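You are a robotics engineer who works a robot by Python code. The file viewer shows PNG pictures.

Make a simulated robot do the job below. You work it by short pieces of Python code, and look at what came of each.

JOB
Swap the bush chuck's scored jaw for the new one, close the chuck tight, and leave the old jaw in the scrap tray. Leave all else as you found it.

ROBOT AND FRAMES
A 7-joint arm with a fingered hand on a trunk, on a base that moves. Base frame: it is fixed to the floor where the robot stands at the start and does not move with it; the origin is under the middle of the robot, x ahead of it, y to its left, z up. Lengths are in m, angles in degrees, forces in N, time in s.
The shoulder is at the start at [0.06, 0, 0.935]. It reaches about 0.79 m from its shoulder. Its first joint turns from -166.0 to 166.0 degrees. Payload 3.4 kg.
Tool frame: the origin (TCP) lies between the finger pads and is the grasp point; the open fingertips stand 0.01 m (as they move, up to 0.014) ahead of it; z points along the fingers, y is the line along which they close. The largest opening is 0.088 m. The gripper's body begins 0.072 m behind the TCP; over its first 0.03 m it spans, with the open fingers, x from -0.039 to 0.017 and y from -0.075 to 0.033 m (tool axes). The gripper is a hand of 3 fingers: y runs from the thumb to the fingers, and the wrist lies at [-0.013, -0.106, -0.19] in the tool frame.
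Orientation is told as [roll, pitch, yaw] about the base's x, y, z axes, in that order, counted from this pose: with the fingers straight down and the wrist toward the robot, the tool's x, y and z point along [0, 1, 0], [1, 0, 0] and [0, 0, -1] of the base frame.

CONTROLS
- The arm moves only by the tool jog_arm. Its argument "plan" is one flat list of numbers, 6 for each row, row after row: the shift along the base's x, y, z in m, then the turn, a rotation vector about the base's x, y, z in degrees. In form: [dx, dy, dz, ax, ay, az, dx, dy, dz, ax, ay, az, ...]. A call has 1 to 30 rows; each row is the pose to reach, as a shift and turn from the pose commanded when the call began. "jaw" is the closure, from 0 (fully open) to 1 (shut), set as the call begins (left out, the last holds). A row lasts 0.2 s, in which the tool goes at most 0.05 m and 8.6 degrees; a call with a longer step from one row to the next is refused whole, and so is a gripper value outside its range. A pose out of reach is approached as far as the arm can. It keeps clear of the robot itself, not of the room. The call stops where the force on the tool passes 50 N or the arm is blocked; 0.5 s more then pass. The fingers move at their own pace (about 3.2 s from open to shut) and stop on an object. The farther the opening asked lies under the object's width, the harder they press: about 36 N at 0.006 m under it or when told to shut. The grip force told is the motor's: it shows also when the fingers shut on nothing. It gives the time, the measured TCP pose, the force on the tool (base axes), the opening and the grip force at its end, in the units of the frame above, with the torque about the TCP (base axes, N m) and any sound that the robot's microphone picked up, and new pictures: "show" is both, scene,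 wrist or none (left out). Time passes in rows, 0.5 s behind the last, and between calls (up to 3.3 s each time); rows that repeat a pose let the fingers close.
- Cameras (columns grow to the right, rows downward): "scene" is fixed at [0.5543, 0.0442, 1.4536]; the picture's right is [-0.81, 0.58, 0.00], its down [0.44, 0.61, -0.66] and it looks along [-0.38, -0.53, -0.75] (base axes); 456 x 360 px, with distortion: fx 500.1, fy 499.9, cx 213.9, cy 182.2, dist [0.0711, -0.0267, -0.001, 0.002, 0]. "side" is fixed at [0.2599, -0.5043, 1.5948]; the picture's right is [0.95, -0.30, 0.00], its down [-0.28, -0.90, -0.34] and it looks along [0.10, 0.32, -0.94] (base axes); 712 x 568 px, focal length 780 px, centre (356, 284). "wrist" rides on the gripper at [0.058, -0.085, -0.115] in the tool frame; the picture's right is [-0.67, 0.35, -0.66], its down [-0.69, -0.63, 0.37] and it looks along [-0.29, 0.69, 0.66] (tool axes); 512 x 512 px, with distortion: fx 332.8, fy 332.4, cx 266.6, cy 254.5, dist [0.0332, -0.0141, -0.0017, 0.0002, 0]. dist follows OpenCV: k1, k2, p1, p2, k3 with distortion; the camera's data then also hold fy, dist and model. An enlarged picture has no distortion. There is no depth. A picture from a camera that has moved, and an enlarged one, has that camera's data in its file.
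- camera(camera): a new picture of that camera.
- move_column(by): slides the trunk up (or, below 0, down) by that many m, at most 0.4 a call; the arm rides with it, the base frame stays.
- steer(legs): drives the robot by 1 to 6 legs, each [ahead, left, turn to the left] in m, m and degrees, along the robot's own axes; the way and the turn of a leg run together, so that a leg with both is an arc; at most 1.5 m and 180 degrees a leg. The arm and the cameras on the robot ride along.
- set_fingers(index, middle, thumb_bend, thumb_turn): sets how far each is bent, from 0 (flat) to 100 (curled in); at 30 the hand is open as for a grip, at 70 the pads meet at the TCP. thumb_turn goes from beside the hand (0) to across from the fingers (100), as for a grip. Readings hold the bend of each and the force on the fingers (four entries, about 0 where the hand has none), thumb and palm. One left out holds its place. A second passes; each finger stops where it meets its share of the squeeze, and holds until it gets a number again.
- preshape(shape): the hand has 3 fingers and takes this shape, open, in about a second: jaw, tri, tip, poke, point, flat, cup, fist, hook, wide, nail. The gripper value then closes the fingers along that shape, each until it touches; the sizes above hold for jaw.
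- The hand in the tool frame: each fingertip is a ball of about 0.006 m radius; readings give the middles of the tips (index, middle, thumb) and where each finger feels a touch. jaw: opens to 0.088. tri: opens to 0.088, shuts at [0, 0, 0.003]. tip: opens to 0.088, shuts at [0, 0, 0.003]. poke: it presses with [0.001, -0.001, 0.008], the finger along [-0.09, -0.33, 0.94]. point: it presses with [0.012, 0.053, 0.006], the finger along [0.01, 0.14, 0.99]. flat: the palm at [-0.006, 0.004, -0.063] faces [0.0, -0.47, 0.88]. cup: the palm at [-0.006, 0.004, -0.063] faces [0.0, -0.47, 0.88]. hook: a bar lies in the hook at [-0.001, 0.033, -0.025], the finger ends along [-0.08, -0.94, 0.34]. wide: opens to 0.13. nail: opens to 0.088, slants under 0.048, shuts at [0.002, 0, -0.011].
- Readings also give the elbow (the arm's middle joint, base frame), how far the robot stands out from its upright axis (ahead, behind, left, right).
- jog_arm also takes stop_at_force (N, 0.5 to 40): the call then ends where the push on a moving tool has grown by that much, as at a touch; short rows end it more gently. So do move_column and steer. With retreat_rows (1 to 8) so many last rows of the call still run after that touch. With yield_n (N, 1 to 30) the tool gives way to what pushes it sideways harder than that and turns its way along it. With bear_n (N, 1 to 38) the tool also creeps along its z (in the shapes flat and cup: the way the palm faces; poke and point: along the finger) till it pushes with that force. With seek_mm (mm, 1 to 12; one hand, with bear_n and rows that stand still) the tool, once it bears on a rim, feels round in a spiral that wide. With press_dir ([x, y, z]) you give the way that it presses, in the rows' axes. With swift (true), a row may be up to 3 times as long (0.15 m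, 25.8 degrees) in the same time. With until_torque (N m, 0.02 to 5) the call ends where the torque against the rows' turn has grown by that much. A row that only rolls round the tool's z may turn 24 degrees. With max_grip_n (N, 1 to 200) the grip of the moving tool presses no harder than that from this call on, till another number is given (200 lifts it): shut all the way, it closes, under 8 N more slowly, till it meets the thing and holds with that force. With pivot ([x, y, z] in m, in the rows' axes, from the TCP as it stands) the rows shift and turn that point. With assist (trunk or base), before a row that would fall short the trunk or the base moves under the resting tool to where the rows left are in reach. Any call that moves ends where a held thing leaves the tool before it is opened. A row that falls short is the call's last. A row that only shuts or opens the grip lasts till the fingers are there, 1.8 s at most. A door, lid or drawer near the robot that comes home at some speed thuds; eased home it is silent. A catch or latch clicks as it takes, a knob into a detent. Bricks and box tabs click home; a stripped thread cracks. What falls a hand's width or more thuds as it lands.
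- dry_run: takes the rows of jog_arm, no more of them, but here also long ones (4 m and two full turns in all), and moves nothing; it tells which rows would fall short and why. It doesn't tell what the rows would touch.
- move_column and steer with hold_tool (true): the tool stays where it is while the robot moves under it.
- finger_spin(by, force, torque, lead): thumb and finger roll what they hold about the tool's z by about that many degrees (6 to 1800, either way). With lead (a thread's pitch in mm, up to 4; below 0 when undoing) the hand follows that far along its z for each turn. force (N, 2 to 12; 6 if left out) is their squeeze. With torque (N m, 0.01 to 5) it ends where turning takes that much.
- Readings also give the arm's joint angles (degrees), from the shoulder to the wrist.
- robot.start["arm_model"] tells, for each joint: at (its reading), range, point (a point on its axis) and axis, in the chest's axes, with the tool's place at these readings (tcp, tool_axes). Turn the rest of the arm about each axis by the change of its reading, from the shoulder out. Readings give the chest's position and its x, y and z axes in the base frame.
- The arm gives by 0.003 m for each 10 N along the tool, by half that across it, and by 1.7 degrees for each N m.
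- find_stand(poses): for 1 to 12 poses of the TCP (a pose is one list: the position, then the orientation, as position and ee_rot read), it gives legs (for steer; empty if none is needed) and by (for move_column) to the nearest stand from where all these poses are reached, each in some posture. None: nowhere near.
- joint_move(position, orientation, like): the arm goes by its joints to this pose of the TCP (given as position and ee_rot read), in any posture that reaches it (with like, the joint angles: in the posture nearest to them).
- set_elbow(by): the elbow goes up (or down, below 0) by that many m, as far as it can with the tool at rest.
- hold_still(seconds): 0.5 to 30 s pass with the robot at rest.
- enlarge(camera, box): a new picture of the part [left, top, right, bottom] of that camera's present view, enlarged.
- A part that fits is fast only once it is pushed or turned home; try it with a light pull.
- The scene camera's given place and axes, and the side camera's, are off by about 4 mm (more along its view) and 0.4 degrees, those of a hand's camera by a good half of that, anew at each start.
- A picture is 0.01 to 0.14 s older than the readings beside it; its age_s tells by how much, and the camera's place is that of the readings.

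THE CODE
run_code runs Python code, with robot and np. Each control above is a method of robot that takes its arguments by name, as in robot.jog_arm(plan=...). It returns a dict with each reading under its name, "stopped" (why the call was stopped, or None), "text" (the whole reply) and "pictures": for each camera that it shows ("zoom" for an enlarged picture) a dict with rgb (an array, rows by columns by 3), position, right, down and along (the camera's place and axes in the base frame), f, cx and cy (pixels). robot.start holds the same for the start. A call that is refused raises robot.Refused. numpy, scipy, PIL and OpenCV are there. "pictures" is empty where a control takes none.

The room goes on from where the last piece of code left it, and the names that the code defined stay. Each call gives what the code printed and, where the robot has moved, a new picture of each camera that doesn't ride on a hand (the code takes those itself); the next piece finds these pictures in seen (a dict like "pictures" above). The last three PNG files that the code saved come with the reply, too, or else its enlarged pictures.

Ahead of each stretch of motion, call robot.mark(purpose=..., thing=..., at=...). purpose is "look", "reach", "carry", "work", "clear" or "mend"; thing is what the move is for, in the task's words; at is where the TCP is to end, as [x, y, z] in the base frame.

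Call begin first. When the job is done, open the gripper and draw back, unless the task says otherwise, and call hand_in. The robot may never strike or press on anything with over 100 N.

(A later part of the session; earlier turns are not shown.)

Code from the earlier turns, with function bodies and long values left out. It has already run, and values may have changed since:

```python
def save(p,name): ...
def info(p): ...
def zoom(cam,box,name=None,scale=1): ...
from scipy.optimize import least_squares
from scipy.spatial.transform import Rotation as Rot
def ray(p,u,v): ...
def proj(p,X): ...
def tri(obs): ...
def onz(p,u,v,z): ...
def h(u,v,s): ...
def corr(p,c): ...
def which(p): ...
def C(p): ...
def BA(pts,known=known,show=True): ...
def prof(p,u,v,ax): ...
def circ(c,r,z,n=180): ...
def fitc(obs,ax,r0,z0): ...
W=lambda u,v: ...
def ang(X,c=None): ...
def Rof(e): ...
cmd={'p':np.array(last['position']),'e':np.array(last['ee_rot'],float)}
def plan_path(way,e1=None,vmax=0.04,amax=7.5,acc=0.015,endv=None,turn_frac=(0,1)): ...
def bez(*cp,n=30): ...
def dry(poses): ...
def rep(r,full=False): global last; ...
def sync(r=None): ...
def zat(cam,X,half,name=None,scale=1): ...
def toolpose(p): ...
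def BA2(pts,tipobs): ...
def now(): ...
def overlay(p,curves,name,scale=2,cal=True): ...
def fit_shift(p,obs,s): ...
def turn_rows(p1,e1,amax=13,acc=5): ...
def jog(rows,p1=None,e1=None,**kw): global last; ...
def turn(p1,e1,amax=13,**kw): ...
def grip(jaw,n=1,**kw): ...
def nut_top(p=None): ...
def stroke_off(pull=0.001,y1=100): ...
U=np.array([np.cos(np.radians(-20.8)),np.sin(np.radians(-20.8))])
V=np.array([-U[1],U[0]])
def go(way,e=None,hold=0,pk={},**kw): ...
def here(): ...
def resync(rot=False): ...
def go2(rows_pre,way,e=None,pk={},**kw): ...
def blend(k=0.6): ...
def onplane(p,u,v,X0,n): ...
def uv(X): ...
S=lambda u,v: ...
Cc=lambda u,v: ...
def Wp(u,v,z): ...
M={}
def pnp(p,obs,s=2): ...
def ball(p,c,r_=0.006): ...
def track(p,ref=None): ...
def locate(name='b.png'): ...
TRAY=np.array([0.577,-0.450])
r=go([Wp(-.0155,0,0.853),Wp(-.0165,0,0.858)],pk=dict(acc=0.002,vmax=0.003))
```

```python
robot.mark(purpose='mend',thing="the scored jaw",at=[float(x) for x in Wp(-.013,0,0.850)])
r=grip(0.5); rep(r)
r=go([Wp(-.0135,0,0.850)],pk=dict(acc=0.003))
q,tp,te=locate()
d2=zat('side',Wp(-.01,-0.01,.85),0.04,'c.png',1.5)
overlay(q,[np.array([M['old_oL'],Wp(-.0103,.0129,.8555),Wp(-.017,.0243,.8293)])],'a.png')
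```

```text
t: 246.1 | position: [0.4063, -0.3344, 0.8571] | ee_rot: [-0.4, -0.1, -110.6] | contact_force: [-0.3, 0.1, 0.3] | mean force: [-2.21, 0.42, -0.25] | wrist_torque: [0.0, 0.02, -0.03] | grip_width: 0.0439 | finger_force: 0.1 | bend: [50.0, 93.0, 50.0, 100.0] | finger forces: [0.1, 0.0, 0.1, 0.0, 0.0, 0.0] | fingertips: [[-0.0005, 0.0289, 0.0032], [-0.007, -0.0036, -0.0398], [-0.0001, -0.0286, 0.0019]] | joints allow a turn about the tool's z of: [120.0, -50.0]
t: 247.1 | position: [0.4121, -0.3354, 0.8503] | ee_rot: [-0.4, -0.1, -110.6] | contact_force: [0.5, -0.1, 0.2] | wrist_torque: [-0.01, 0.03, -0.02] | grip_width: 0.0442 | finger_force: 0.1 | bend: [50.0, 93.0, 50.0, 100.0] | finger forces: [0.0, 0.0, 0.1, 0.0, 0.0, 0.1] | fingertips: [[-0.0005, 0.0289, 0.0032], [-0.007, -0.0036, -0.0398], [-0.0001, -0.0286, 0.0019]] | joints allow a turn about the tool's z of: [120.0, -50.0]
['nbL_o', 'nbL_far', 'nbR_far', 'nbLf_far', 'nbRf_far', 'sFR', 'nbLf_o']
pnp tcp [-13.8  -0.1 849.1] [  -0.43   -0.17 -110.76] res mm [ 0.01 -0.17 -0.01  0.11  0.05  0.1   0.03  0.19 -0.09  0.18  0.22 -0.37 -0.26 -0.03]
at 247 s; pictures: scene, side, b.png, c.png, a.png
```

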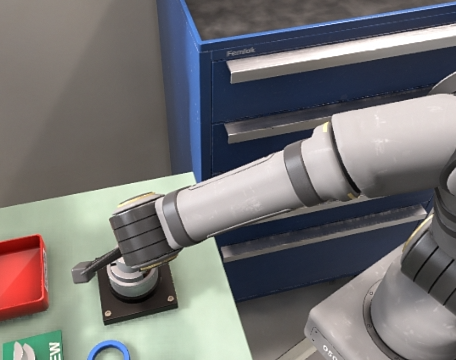

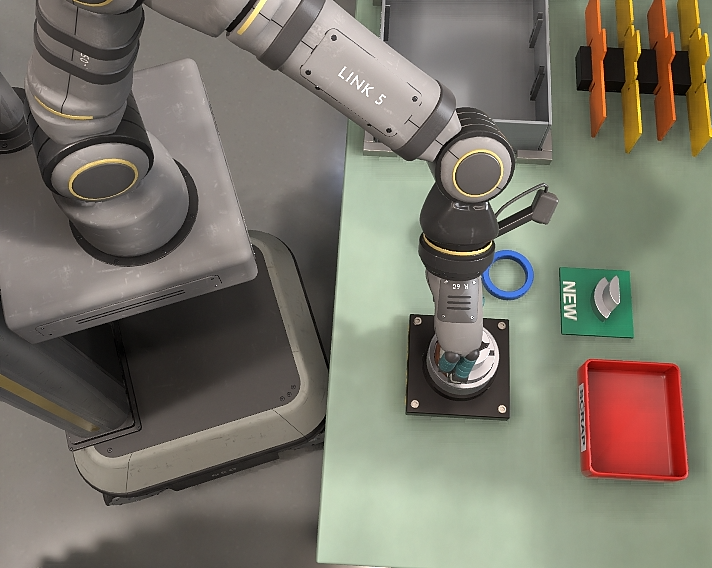

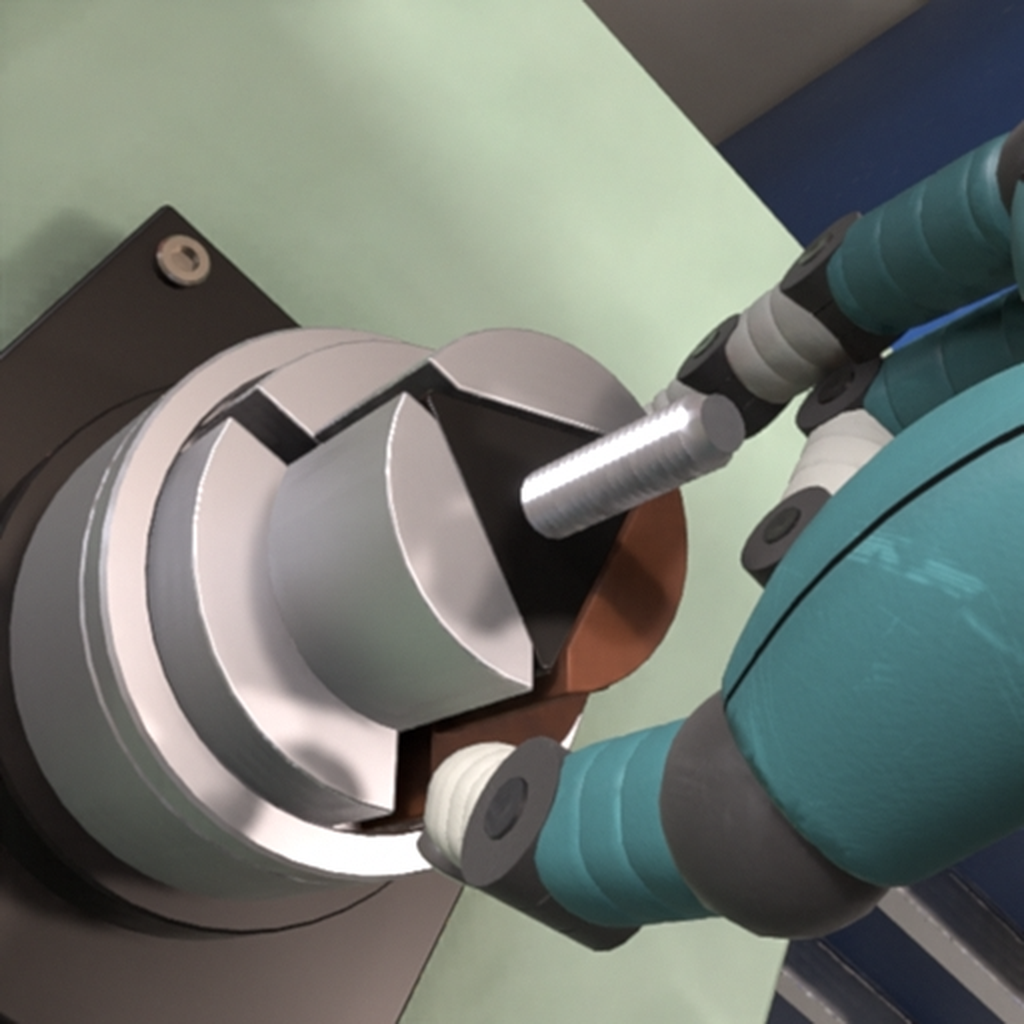

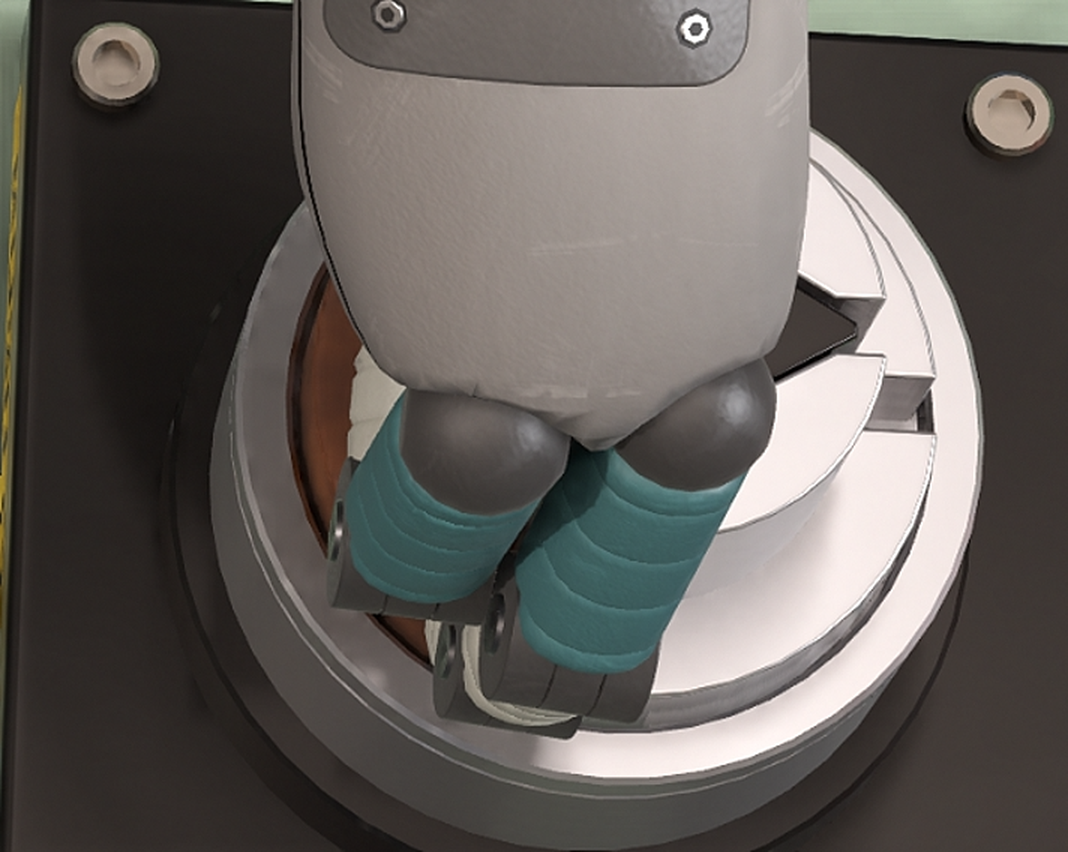

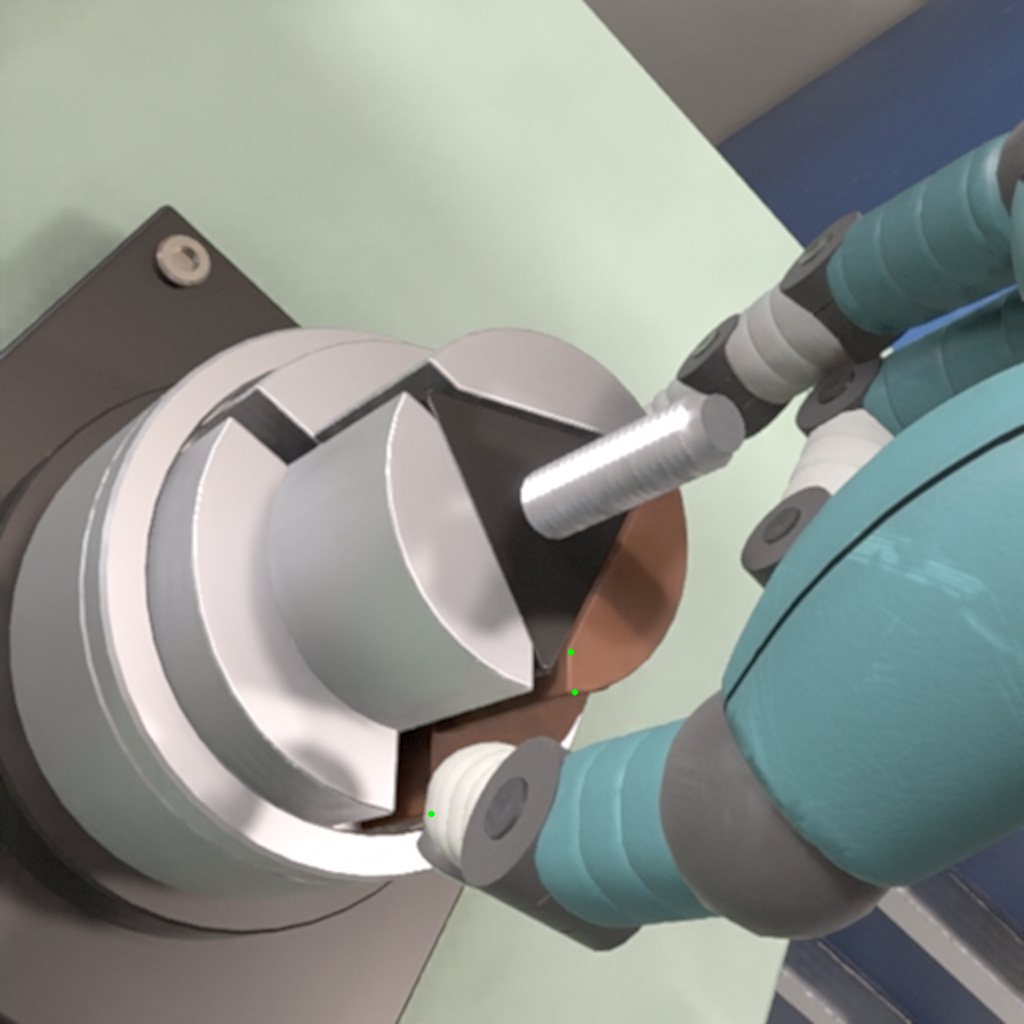

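```python
cmd['p']=tp.copy()
r=go([Wp(-.0124,0,0.8495)],pk=dict(acc=0.002))
q,tp,te=locate(None)
if abs(uv(tp)[0]+12.4)<0.6:
    r=grip(1.0,n=2,max_grip_n=6); rep(r)
q,tp,te=locate()
d2=zat('side',Wp(-.01,-0.01,.85),0.04,'c.png',1.5)
```

```text
t: 247.9 | position: [0.4125, -0.3346, 0.851] | ee_rot: [-0.4, -0.1, -110.6] | contact_force: [-0.8, 0.5, 0.0] | wrist_torque: [0.01, 0.03, 0.0] | grip_width: 0.0442 | finger_force: 0.1 | bend: [50.0, 93.0, 50.0, 100.0] | finger forces: [0.0, 0.1, 0.0, 0.0, 0.0, 0.1] | fingertips: [[-0.0005, 0.0289, 0.0032], [-0.007, -0.0036, -0.0398], [-0.0001, -0.0286, 0.0019]] | joints allow a turn about the tool's z of: [120.0, -50.0]
['nbL_o', 'nbL_far', 'nbR_far', 'nbLf_far', 'nbRf_far', 'sFR', 'nbLf_o']
pnp tcp [-13.2  -0.2 849.9] [  -0.42   -0.12 -110.72] res mm [-0.04 -0.06 -0.03  0.1   0.02  0.08  0.07  0.14 -0.06  0.13  0.24 -0.39 -0.25 -0.01]
['nbL_o', 'nbL_far', 'nbR_far', 'nbLf_far', 'nbRf_far', 'sFR', 'nbLf_o']
pnp tcp [-13.2  -0.2 849.9] [  -0.42   -0.11 -110.72] res mm [-0.05 -0.06 -0.04  0.1   0.02  0.09  0.06  0.14 -0.07  0.13  0.24 -0.39 -0.22 -0.01]
at 248 s; pictures: scene, side, b.png, c.png
```

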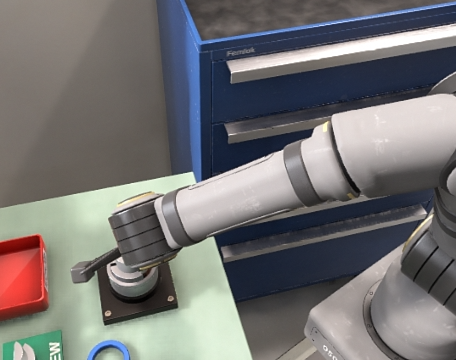

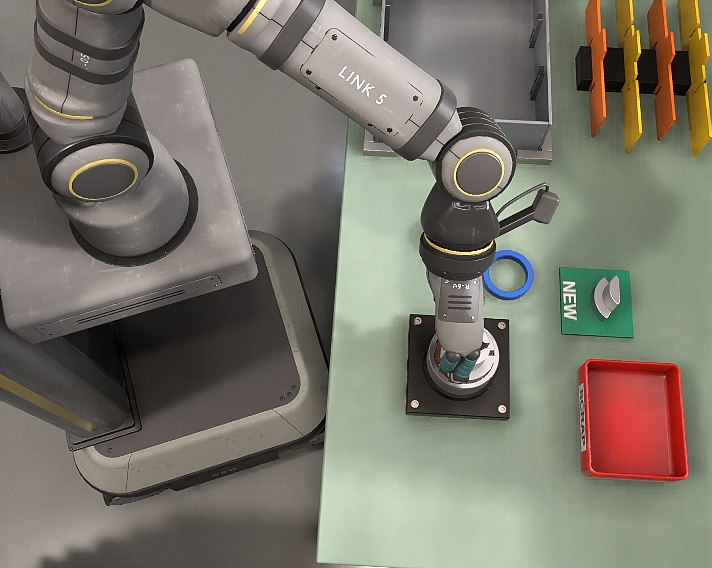

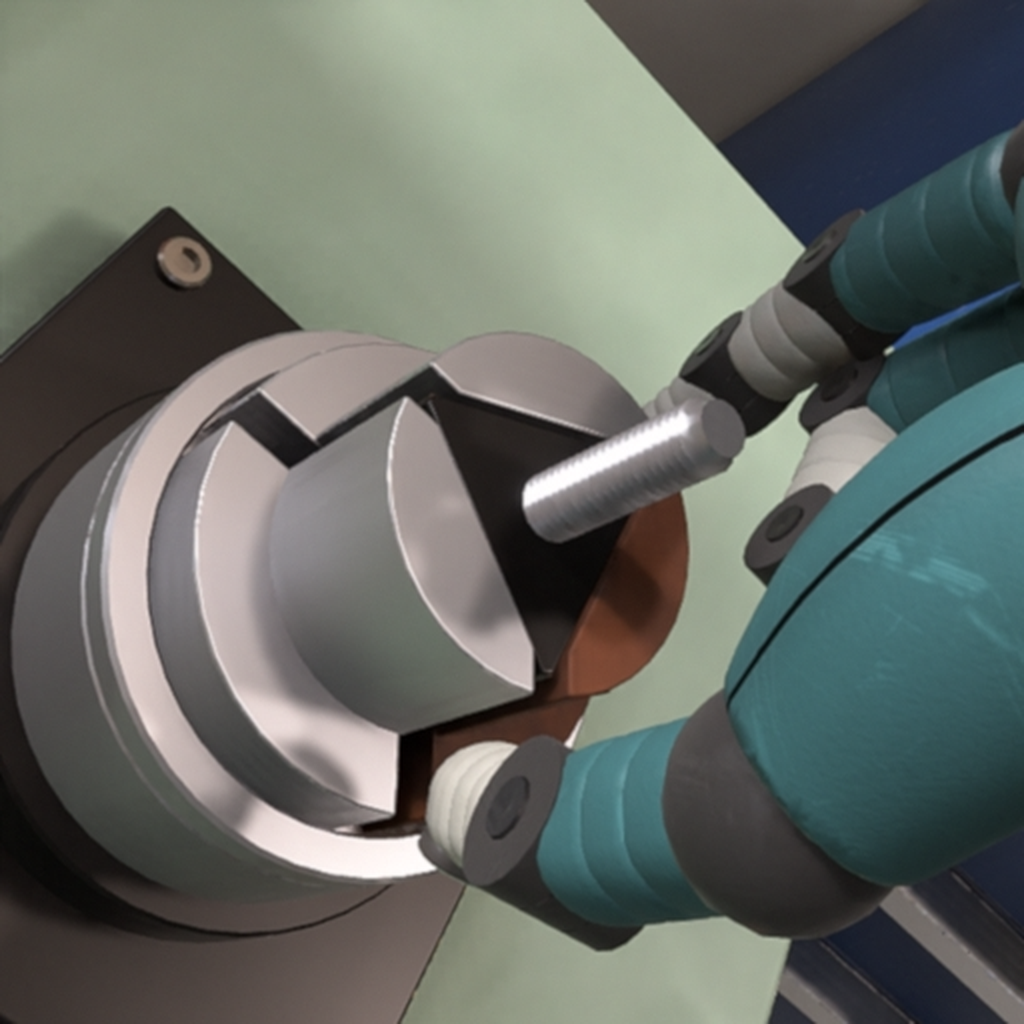

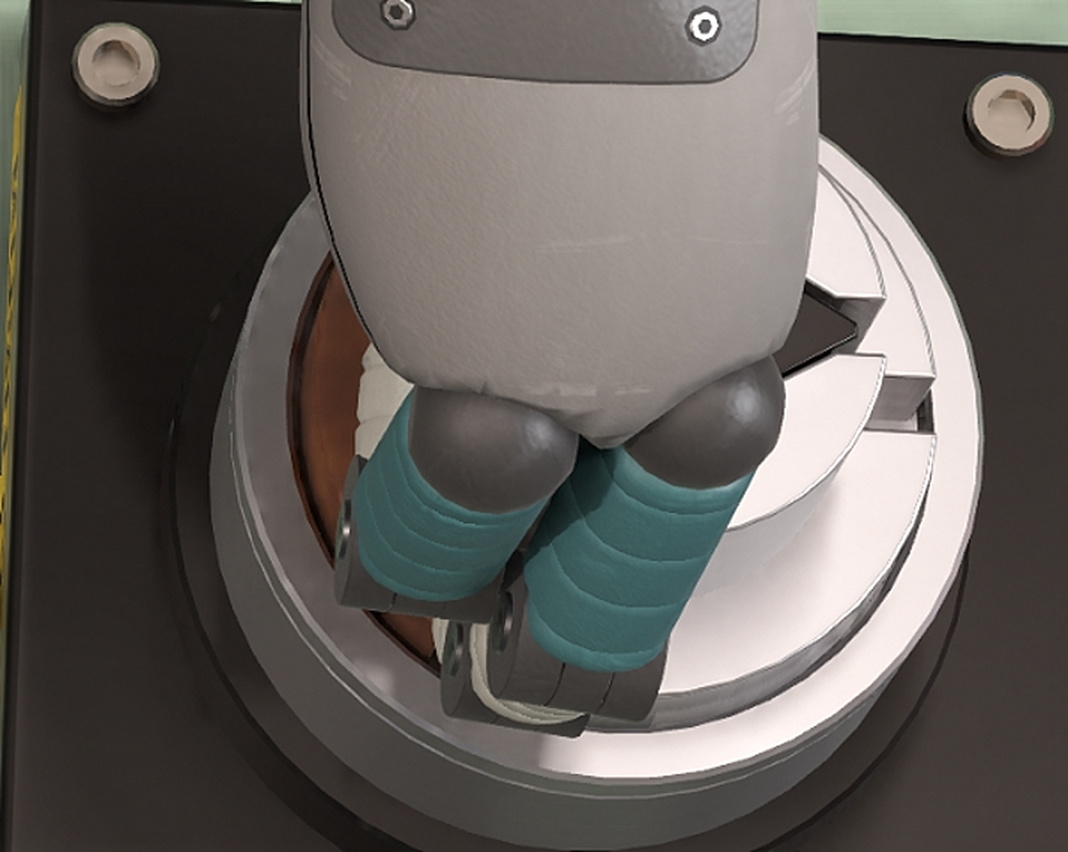

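```python
cmd['p']=tp.copy()
d=Wp(-.0122,0,0.8499)-cmd['p']
r=jog([[*d,0,0,0]]*6,cmd['p']+d,jaw=1.0,max_grip_n=6); rep(r)
q,tp,te=locate()
d2=zat('side',Wp(-.01,-0.01,.85),0.04,'c.png',1.5)
```

```text
t: 249.7 | position: [0.4121, -0.3345, 0.8511] | ee_rot: [-0.4, -0.1, -110.6] | contact_force: [-1.9, 0.9, -0.1] | mean force: [-0.54, 0.53, 0.17] | wrist_torque: [0.04, 0.01, -0.02] | grip_width: 0.0288 | finger_force: 3.4 | bend: [58.0, 98.0, 57.0, 100.0] | finger forces: [5.3, 0.0, 0.0, 0.1, 5.2, 0.1] | fingertips: [[0.0002, 0.019, 0.0024], [-0.0083, -0.0028, -0.0465], [0.0005, -0.0223, 0.0031]] | touch: [[0.0024, 0.0165, 0.0037], -, [0.0013, -0.0188, 0.0035]] | joints allow a turn about the tool's z of: [120.0, -50.0]
['nbL_far', 'nbR_far', 'nbLf_far', 'nbRf_far', 'sFR', 'nbLf_o']
pnp tcp [-13.5  -0.1 850.1] [  -0.39   -0.14 -110.76] res mm [-0.01  0.09  0.04  0.08  0.09  0.13 -0.05  0.17  0.26 -0.45 -0.36 -0.02]
at 250 s; pictures: scene, side, b.png, c.png
```

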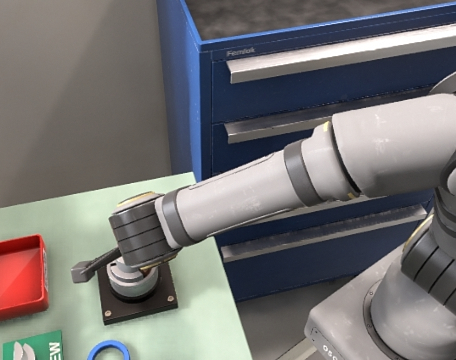

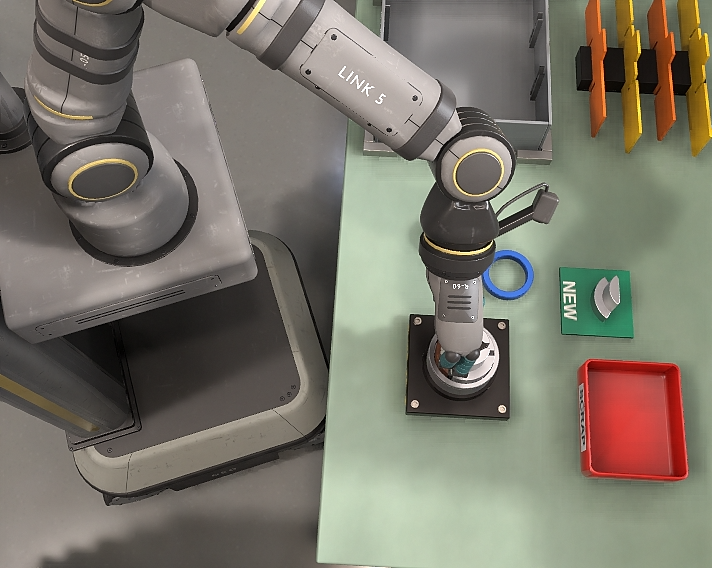

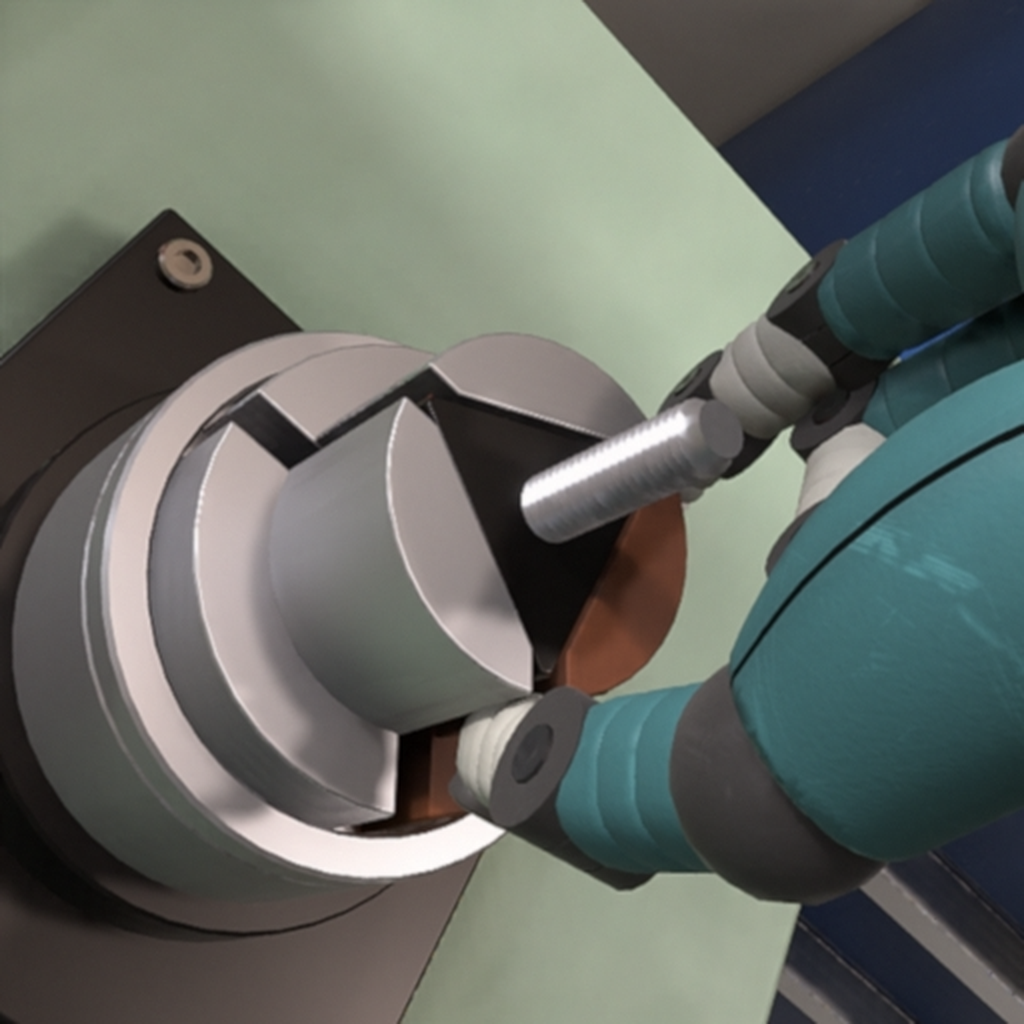

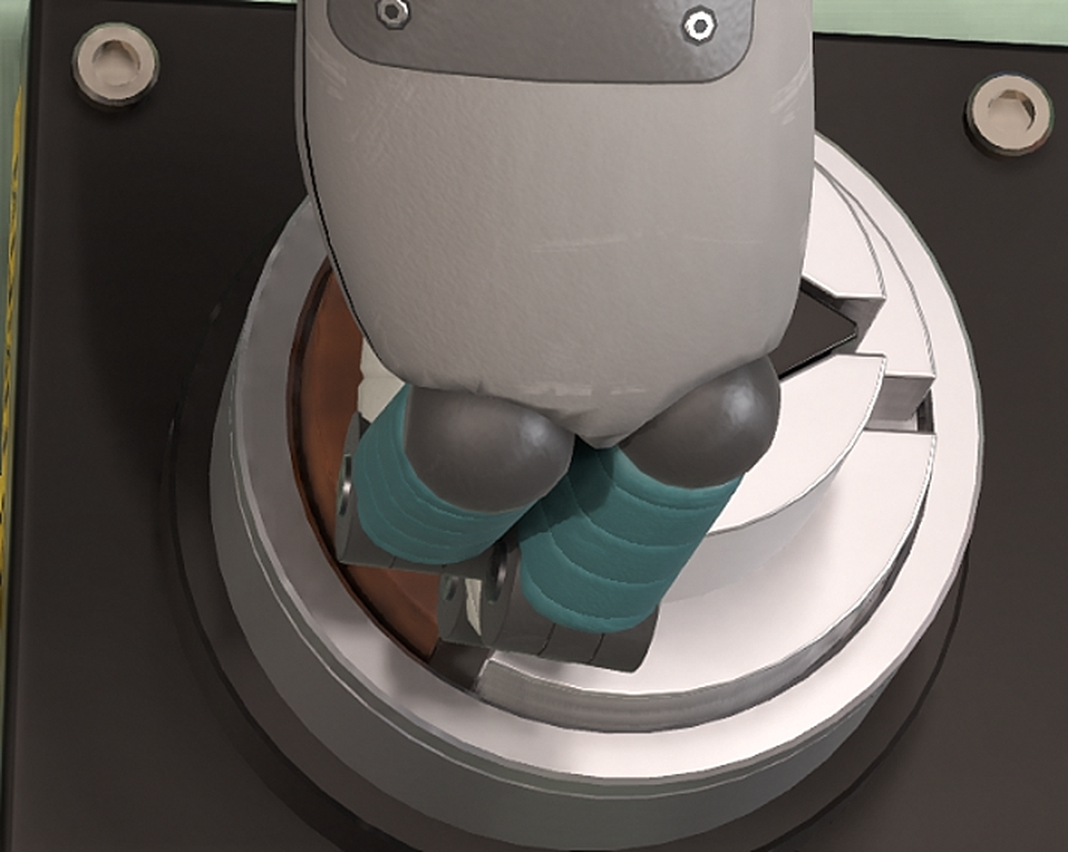

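```python
robot.mark(purpose='carry',thing="the scored jaw",at=[*map(float,TRAY),0.80])
r=go([cmd['p']+[0,0,0.007]],pk=dict(acc=0.003,vmax=0.004))
q,tp,te=locate()
d2=zat('side',Wp(-.01,-0.01,.85),0.04,'c.png',1.5)
```

```text
t: 250.9 | position: [0.413, -0.3343, 0.8573] | ee_rot: [-0.5, -0.1, -110.6] | contact_force: [-3.5, 1.1, -2.2] | wrist_torque: [0.02, 0.0, -0.03] | grip_width: 0.0287 | finger_force: 5.8 | bend: [57.0, 99.0, 56.0, 100.0] | finger forces: [5.5, 0.0, 0.0, 0.0, 5.0, 0.0] | fingertips: [[-0.0014, 0.0203, 0.0026], [-0.007, -0.0022, -0.0469], [-0.0012, -0.0219, 0.0021]] | touch: [[-0.0005, 0.016, 0.0036], -, [0.0012, -0.0176, 0.0017]] | joints allow a turn about the tool's z of: [120.0, -50.0]
['nbL_far', 'nbR_far', 'nbLf_far', 'nbRf_far', 'sFR', 'nbLf_o']
pnp tcp [-12.2   0.8 855.8] [  -0.38   -0.13 -110.84] res mm [-0.03  0.14  0.19  0.15  0.01  0.22  0.01  0.13  0.08 -0.46 -0.25 -0.14]
at 251 s; pictures: scene, side, b.png, c.png
```

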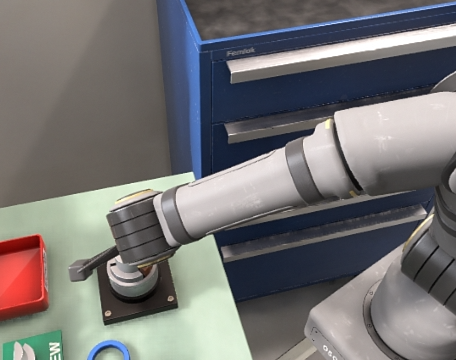

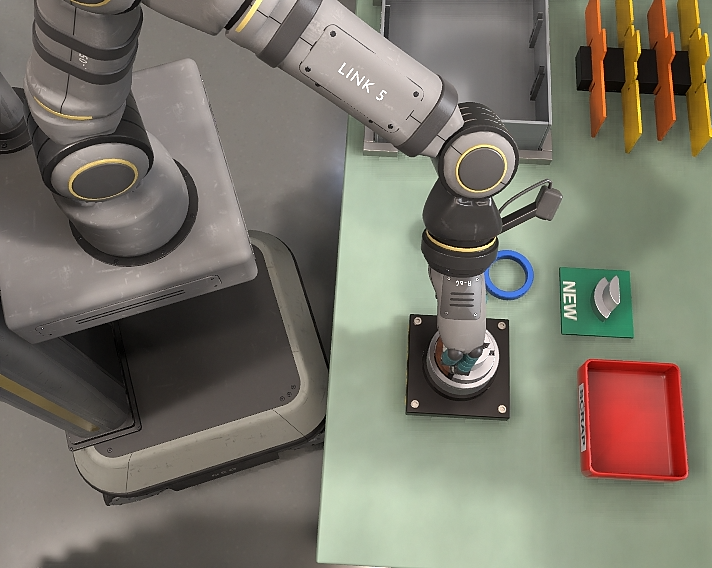

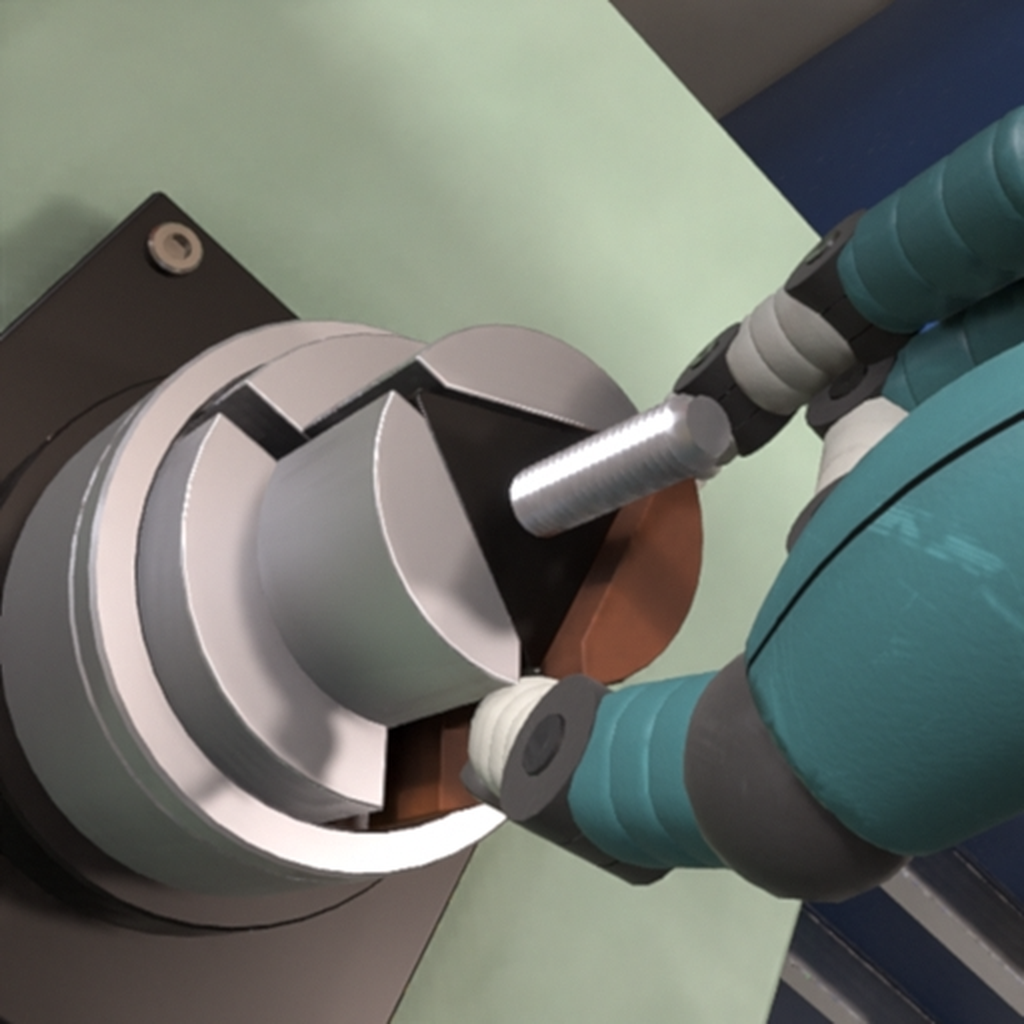

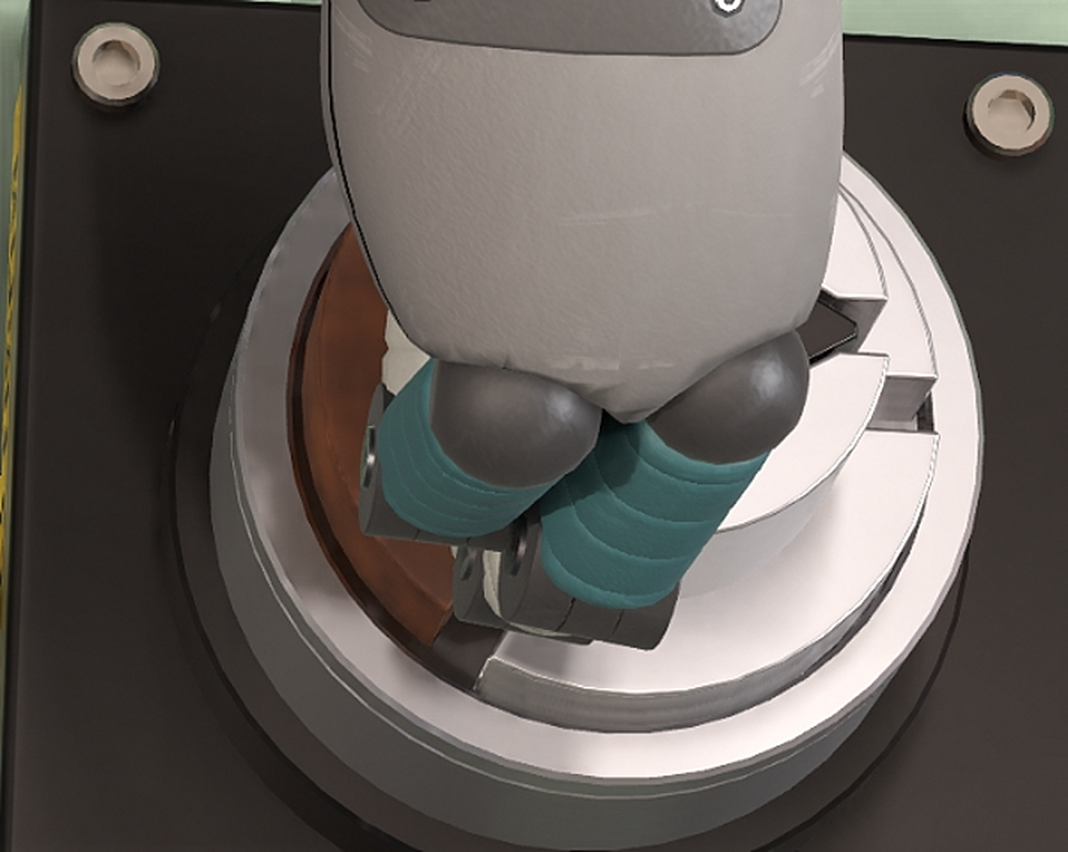

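```python
U3=np.array([*U,0]); V3=np.array([*V,0]); Z3=np.array([0,0,1.])
p=cmd['p']
r=go([p-0.0017*U3+0.004*Z3,p-0.0028*U3+0.012*Z3],pk=dict(acc=0.003,vmax=0.004))
q,tp,te=locate()
d2=zat('side',Wp(-.01,-0.01,.85),0.04,'c.png',1.5)
s2=zat('scene',Wp(-.01,0.01,.835),0.04,'a.png',2.5)
```

```text
t: 252.5 | position: [0.4103, -0.3343, 0.8686] | ee_rot: [-0.4, -0.1, -110.6] | contact_force: [-2.3, 1.1, 0.1] | wrist_torque: [0.0, 0.03, 0.02] | grip_width: 0.0234 | finger_force: 5.5 | bend: [64.0, 100.0, 59.0, 100.0] | finger forces: [2.0, 0.1, 0.0, 0.0, 1.6, 0.0] | fingertips: [[-0.0005, 0.0136, 0.002], [-0.007, -0.0018, -0.049], [0.0001, -0.0168, 0.0016]] | touch: [[0.0036, 0.0113, 0.0044], -, [0.0045, -0.0131, 0.0038]] | joints allow a turn about the tool's z of: [120.0, -60.0]
['nbL_far', 'nbR_far', 'nbLf_far', 'nbRf_far', 'sFR', 'nbLf_o']
pnp tcp [-15.9   0.6 868.6] [  -0.35   -0.17 -110.73] res mm [-0.02  0.09  0.11  0.12  0.03  0.11 -0.02  0.14  0.09 -0.32 -0.19 -0.14]
at 252 s; pictures: scene, side, b.png, c.png, a.png
```

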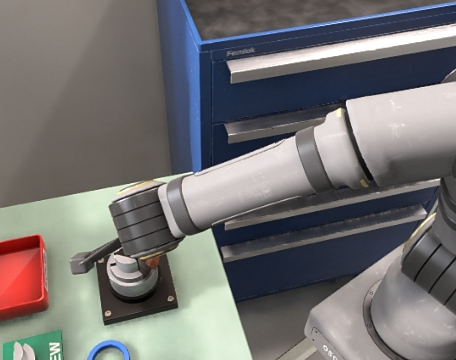

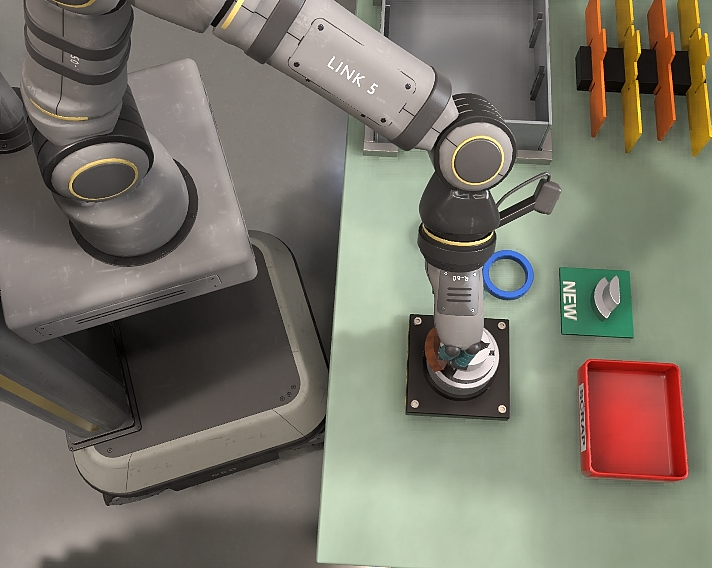

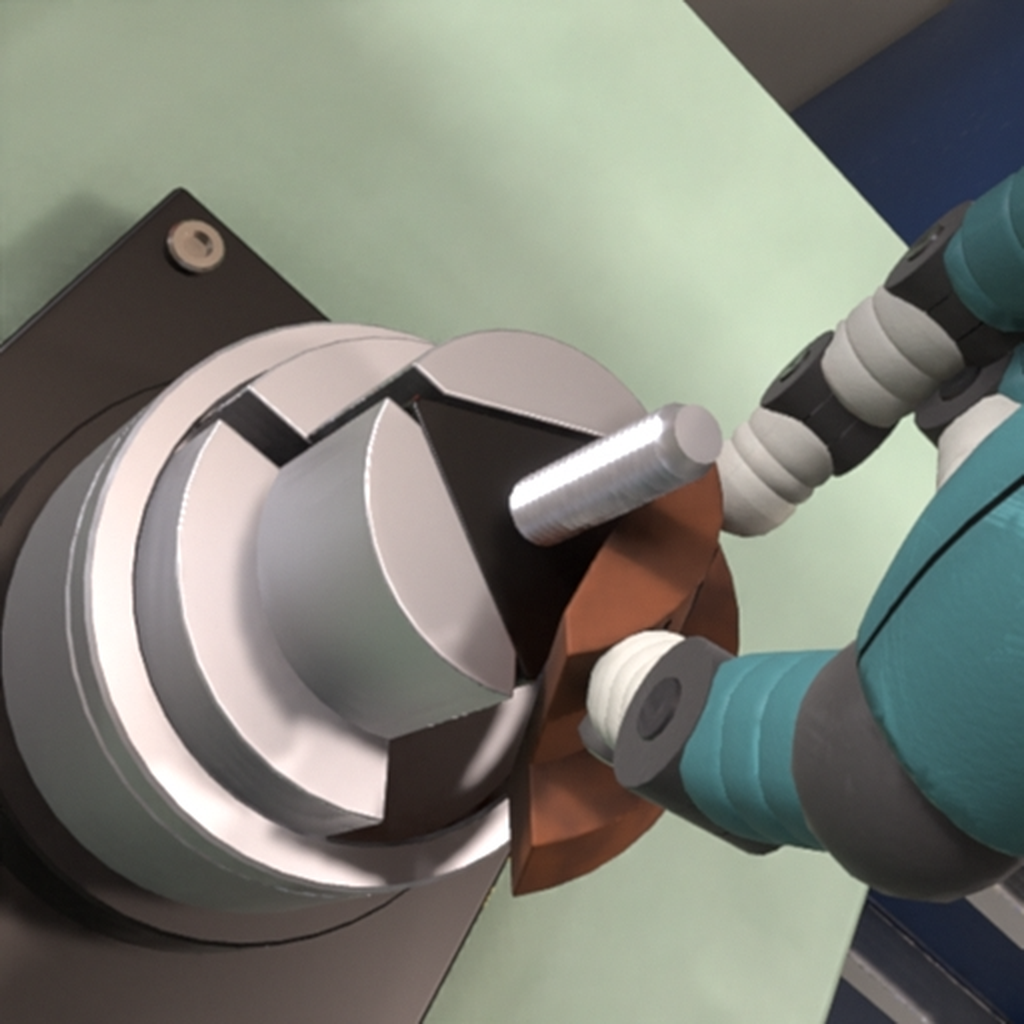

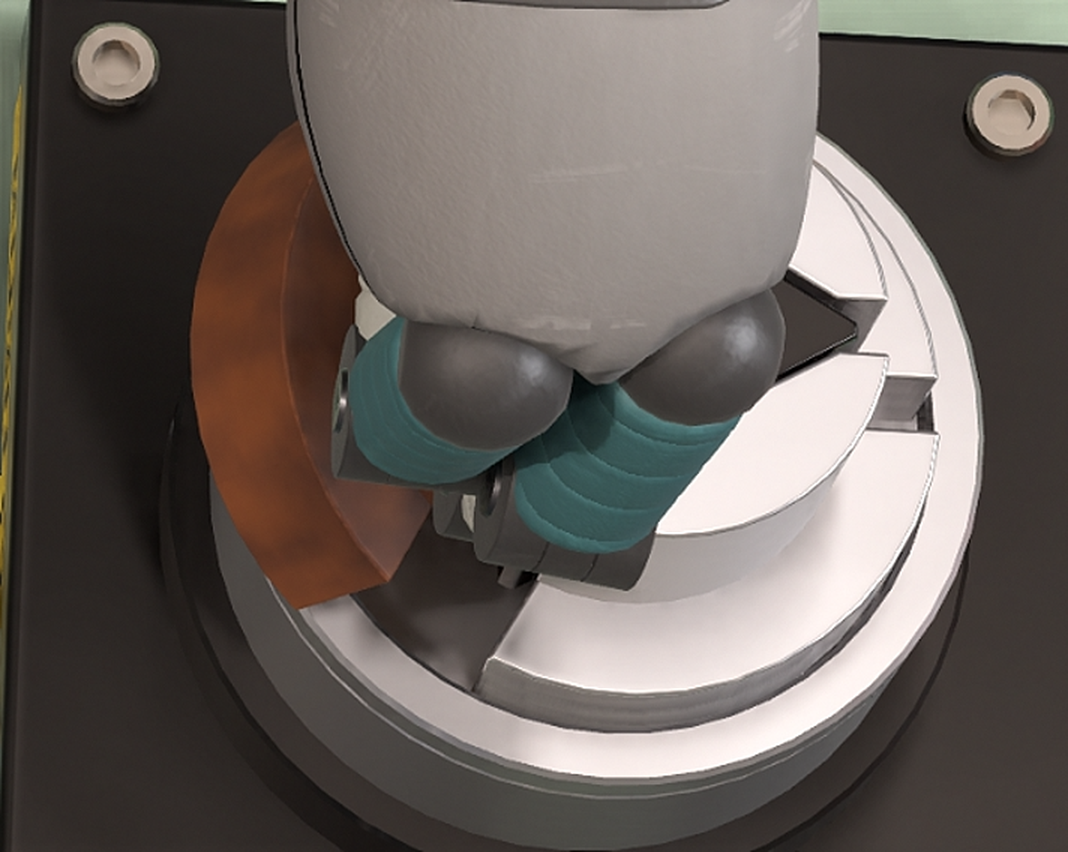

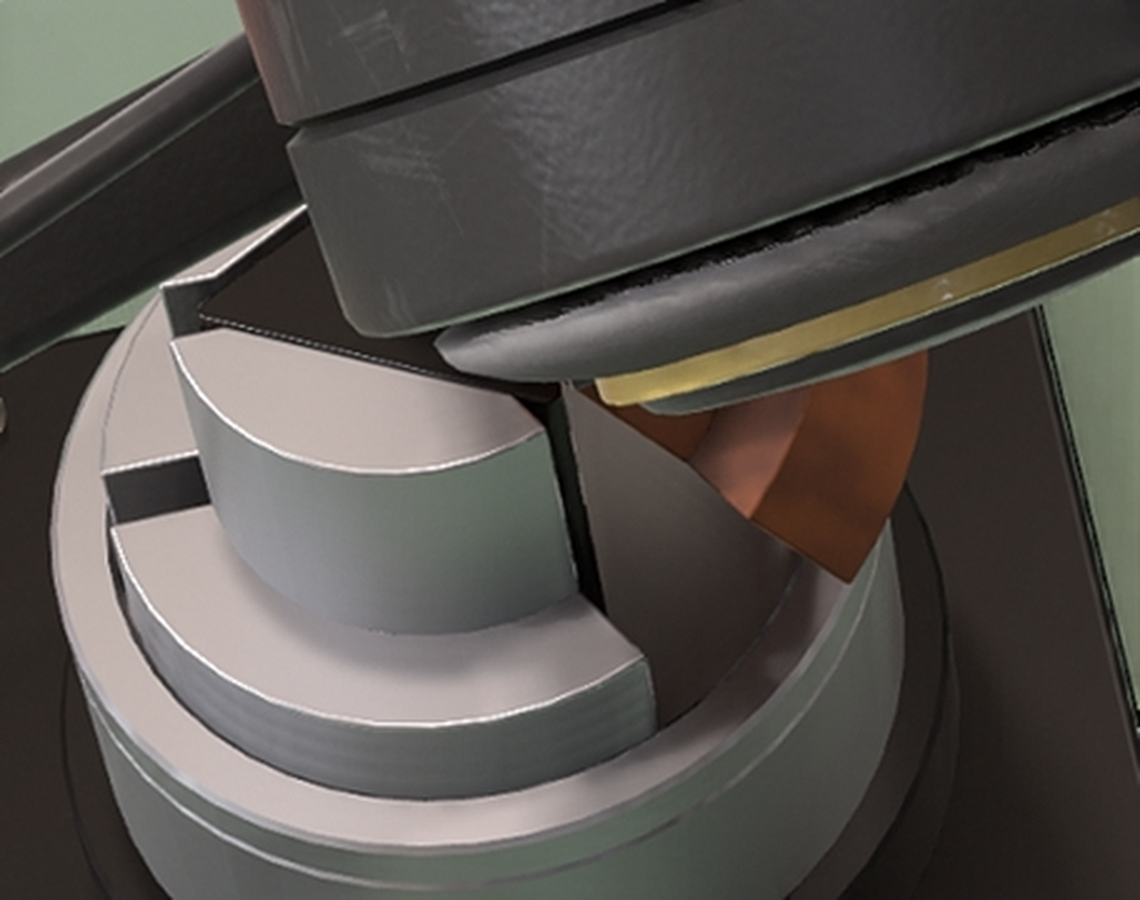

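```python
# jaw model: origin on the chuck axis at the jaw's bottom, jaw lies toward -u
JM=dict(toL=(-12.8,16.65,42),toR=(-12.8,-16.65,42),tiL=(-10.45,12.85,42),tiR=(-10.45,-12.85,42),soL=(-17.2,24.3,16),soR=(-17.2,-24.3,16),siL=(-12.8,16.65,16),siR=(-12.8,-16.65,16),boL=(-17.2,24.3,0),boR=(-17.2,-24.3,0),biL=(-10.45,12.85,0),biR=(-10.45,-12.85,0),bm=(-29.8,0,0),tm=(-21,0,42),com=(-17.9,0,16.3))
JM={k:np.array(v)/1000 for k,v in JM.items()}
B=np.stack([U3,V3,Z3],1)
def jawX(x,k): return Wp(0,0,0.8135)+B@(x[:3]+Rot.from_rotvec(x[3:]).apply(JM[k] if isinstance(k,str) else k)).T if isinstance(k,str) else Wp(0,0,0.8135)+(x[:3]+Rot.from_rotvec(x[3:]).apply(k))@B.T
def fitjaw(obs,x0=np.zeros(6)):
    def f(x):
        r=[]
        for p,k,(u,v),s in obs:
            X=jawX(x,k); qq=C(p); r+=list((proj(qq,X)[0]-h(u,v,s))/p['f']*np.linalg.norm(X-qq['position'])*1000)
        return r
    s=least_squares(f,x0,x_scale=[.001]*3+[.03]*3); print('res',np.round(s.fun,1)); print('rot',np.degrees(s.x[3:]))
    for k in JM: print(k,uv(jawX(s.x,k)),end='; ')
    print(); return s.x
xj=fitjaw([(d2,'soR',(390,580),1.5),(d2,'boR',(300,608),1.5),(s2,'soL',(751,517),2.5),(s2,'boL',(850,582),2.5),(q,'boL',(513,893),2),(q,'soL',(533,846),2),(q,'toL',(566,655),2),(q,'tiL',(566,610),2),(q,'siL',(531,766),2)])
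q,tp,te=locate()
```

```text
res [ 0.3 -0.2 -0.3  0.1 -0.2 -0.1  0.2  0.1 -0.   0.2  0.1 -0.3  0.3 -0.1 -0.2  0.4 -0.2 -0.2]
rot [ 0.0573 28.0735  0.3103]
toL [ -7.   17.4 865.6]; toR [ -6.8 -15.9 865.5]; tiL [ -4.9  13.6 864.5]; tiR [ -4.7 -12.1 864.4]; soL [-23.1  25.  844.7]; soR [-22.9 -23.6 844.6]; siL [-19.2  17.4 842.7]; siR [-19.  -15.9 842.6]; boL [-30.6  25.  830.6]; boR [-30.4 -23.6 830.5]; biL [-24.6  13.6 827.4]; biR [-24.5 -12.1 827.4]; bm [-41.6   0.6 836.5]; tm [-14.1   0.7 869.4]; com [-23.5   0.7 845.3]; 
['nbL_far', 'nbR_far', 'nbLf_far', 'nbRf_far', 'sFR', 'nbLf_o']
pnp tcp [-15.9   0.6 868.6] [  -0.35   -0.17 -110.73] res mm [-0.02  0.09  0.11  0.12  0.03  0.11 -0.02  0.14  0.09 -0.32 -0.19 -0.14]
at 252 s; pictures: b.png
```

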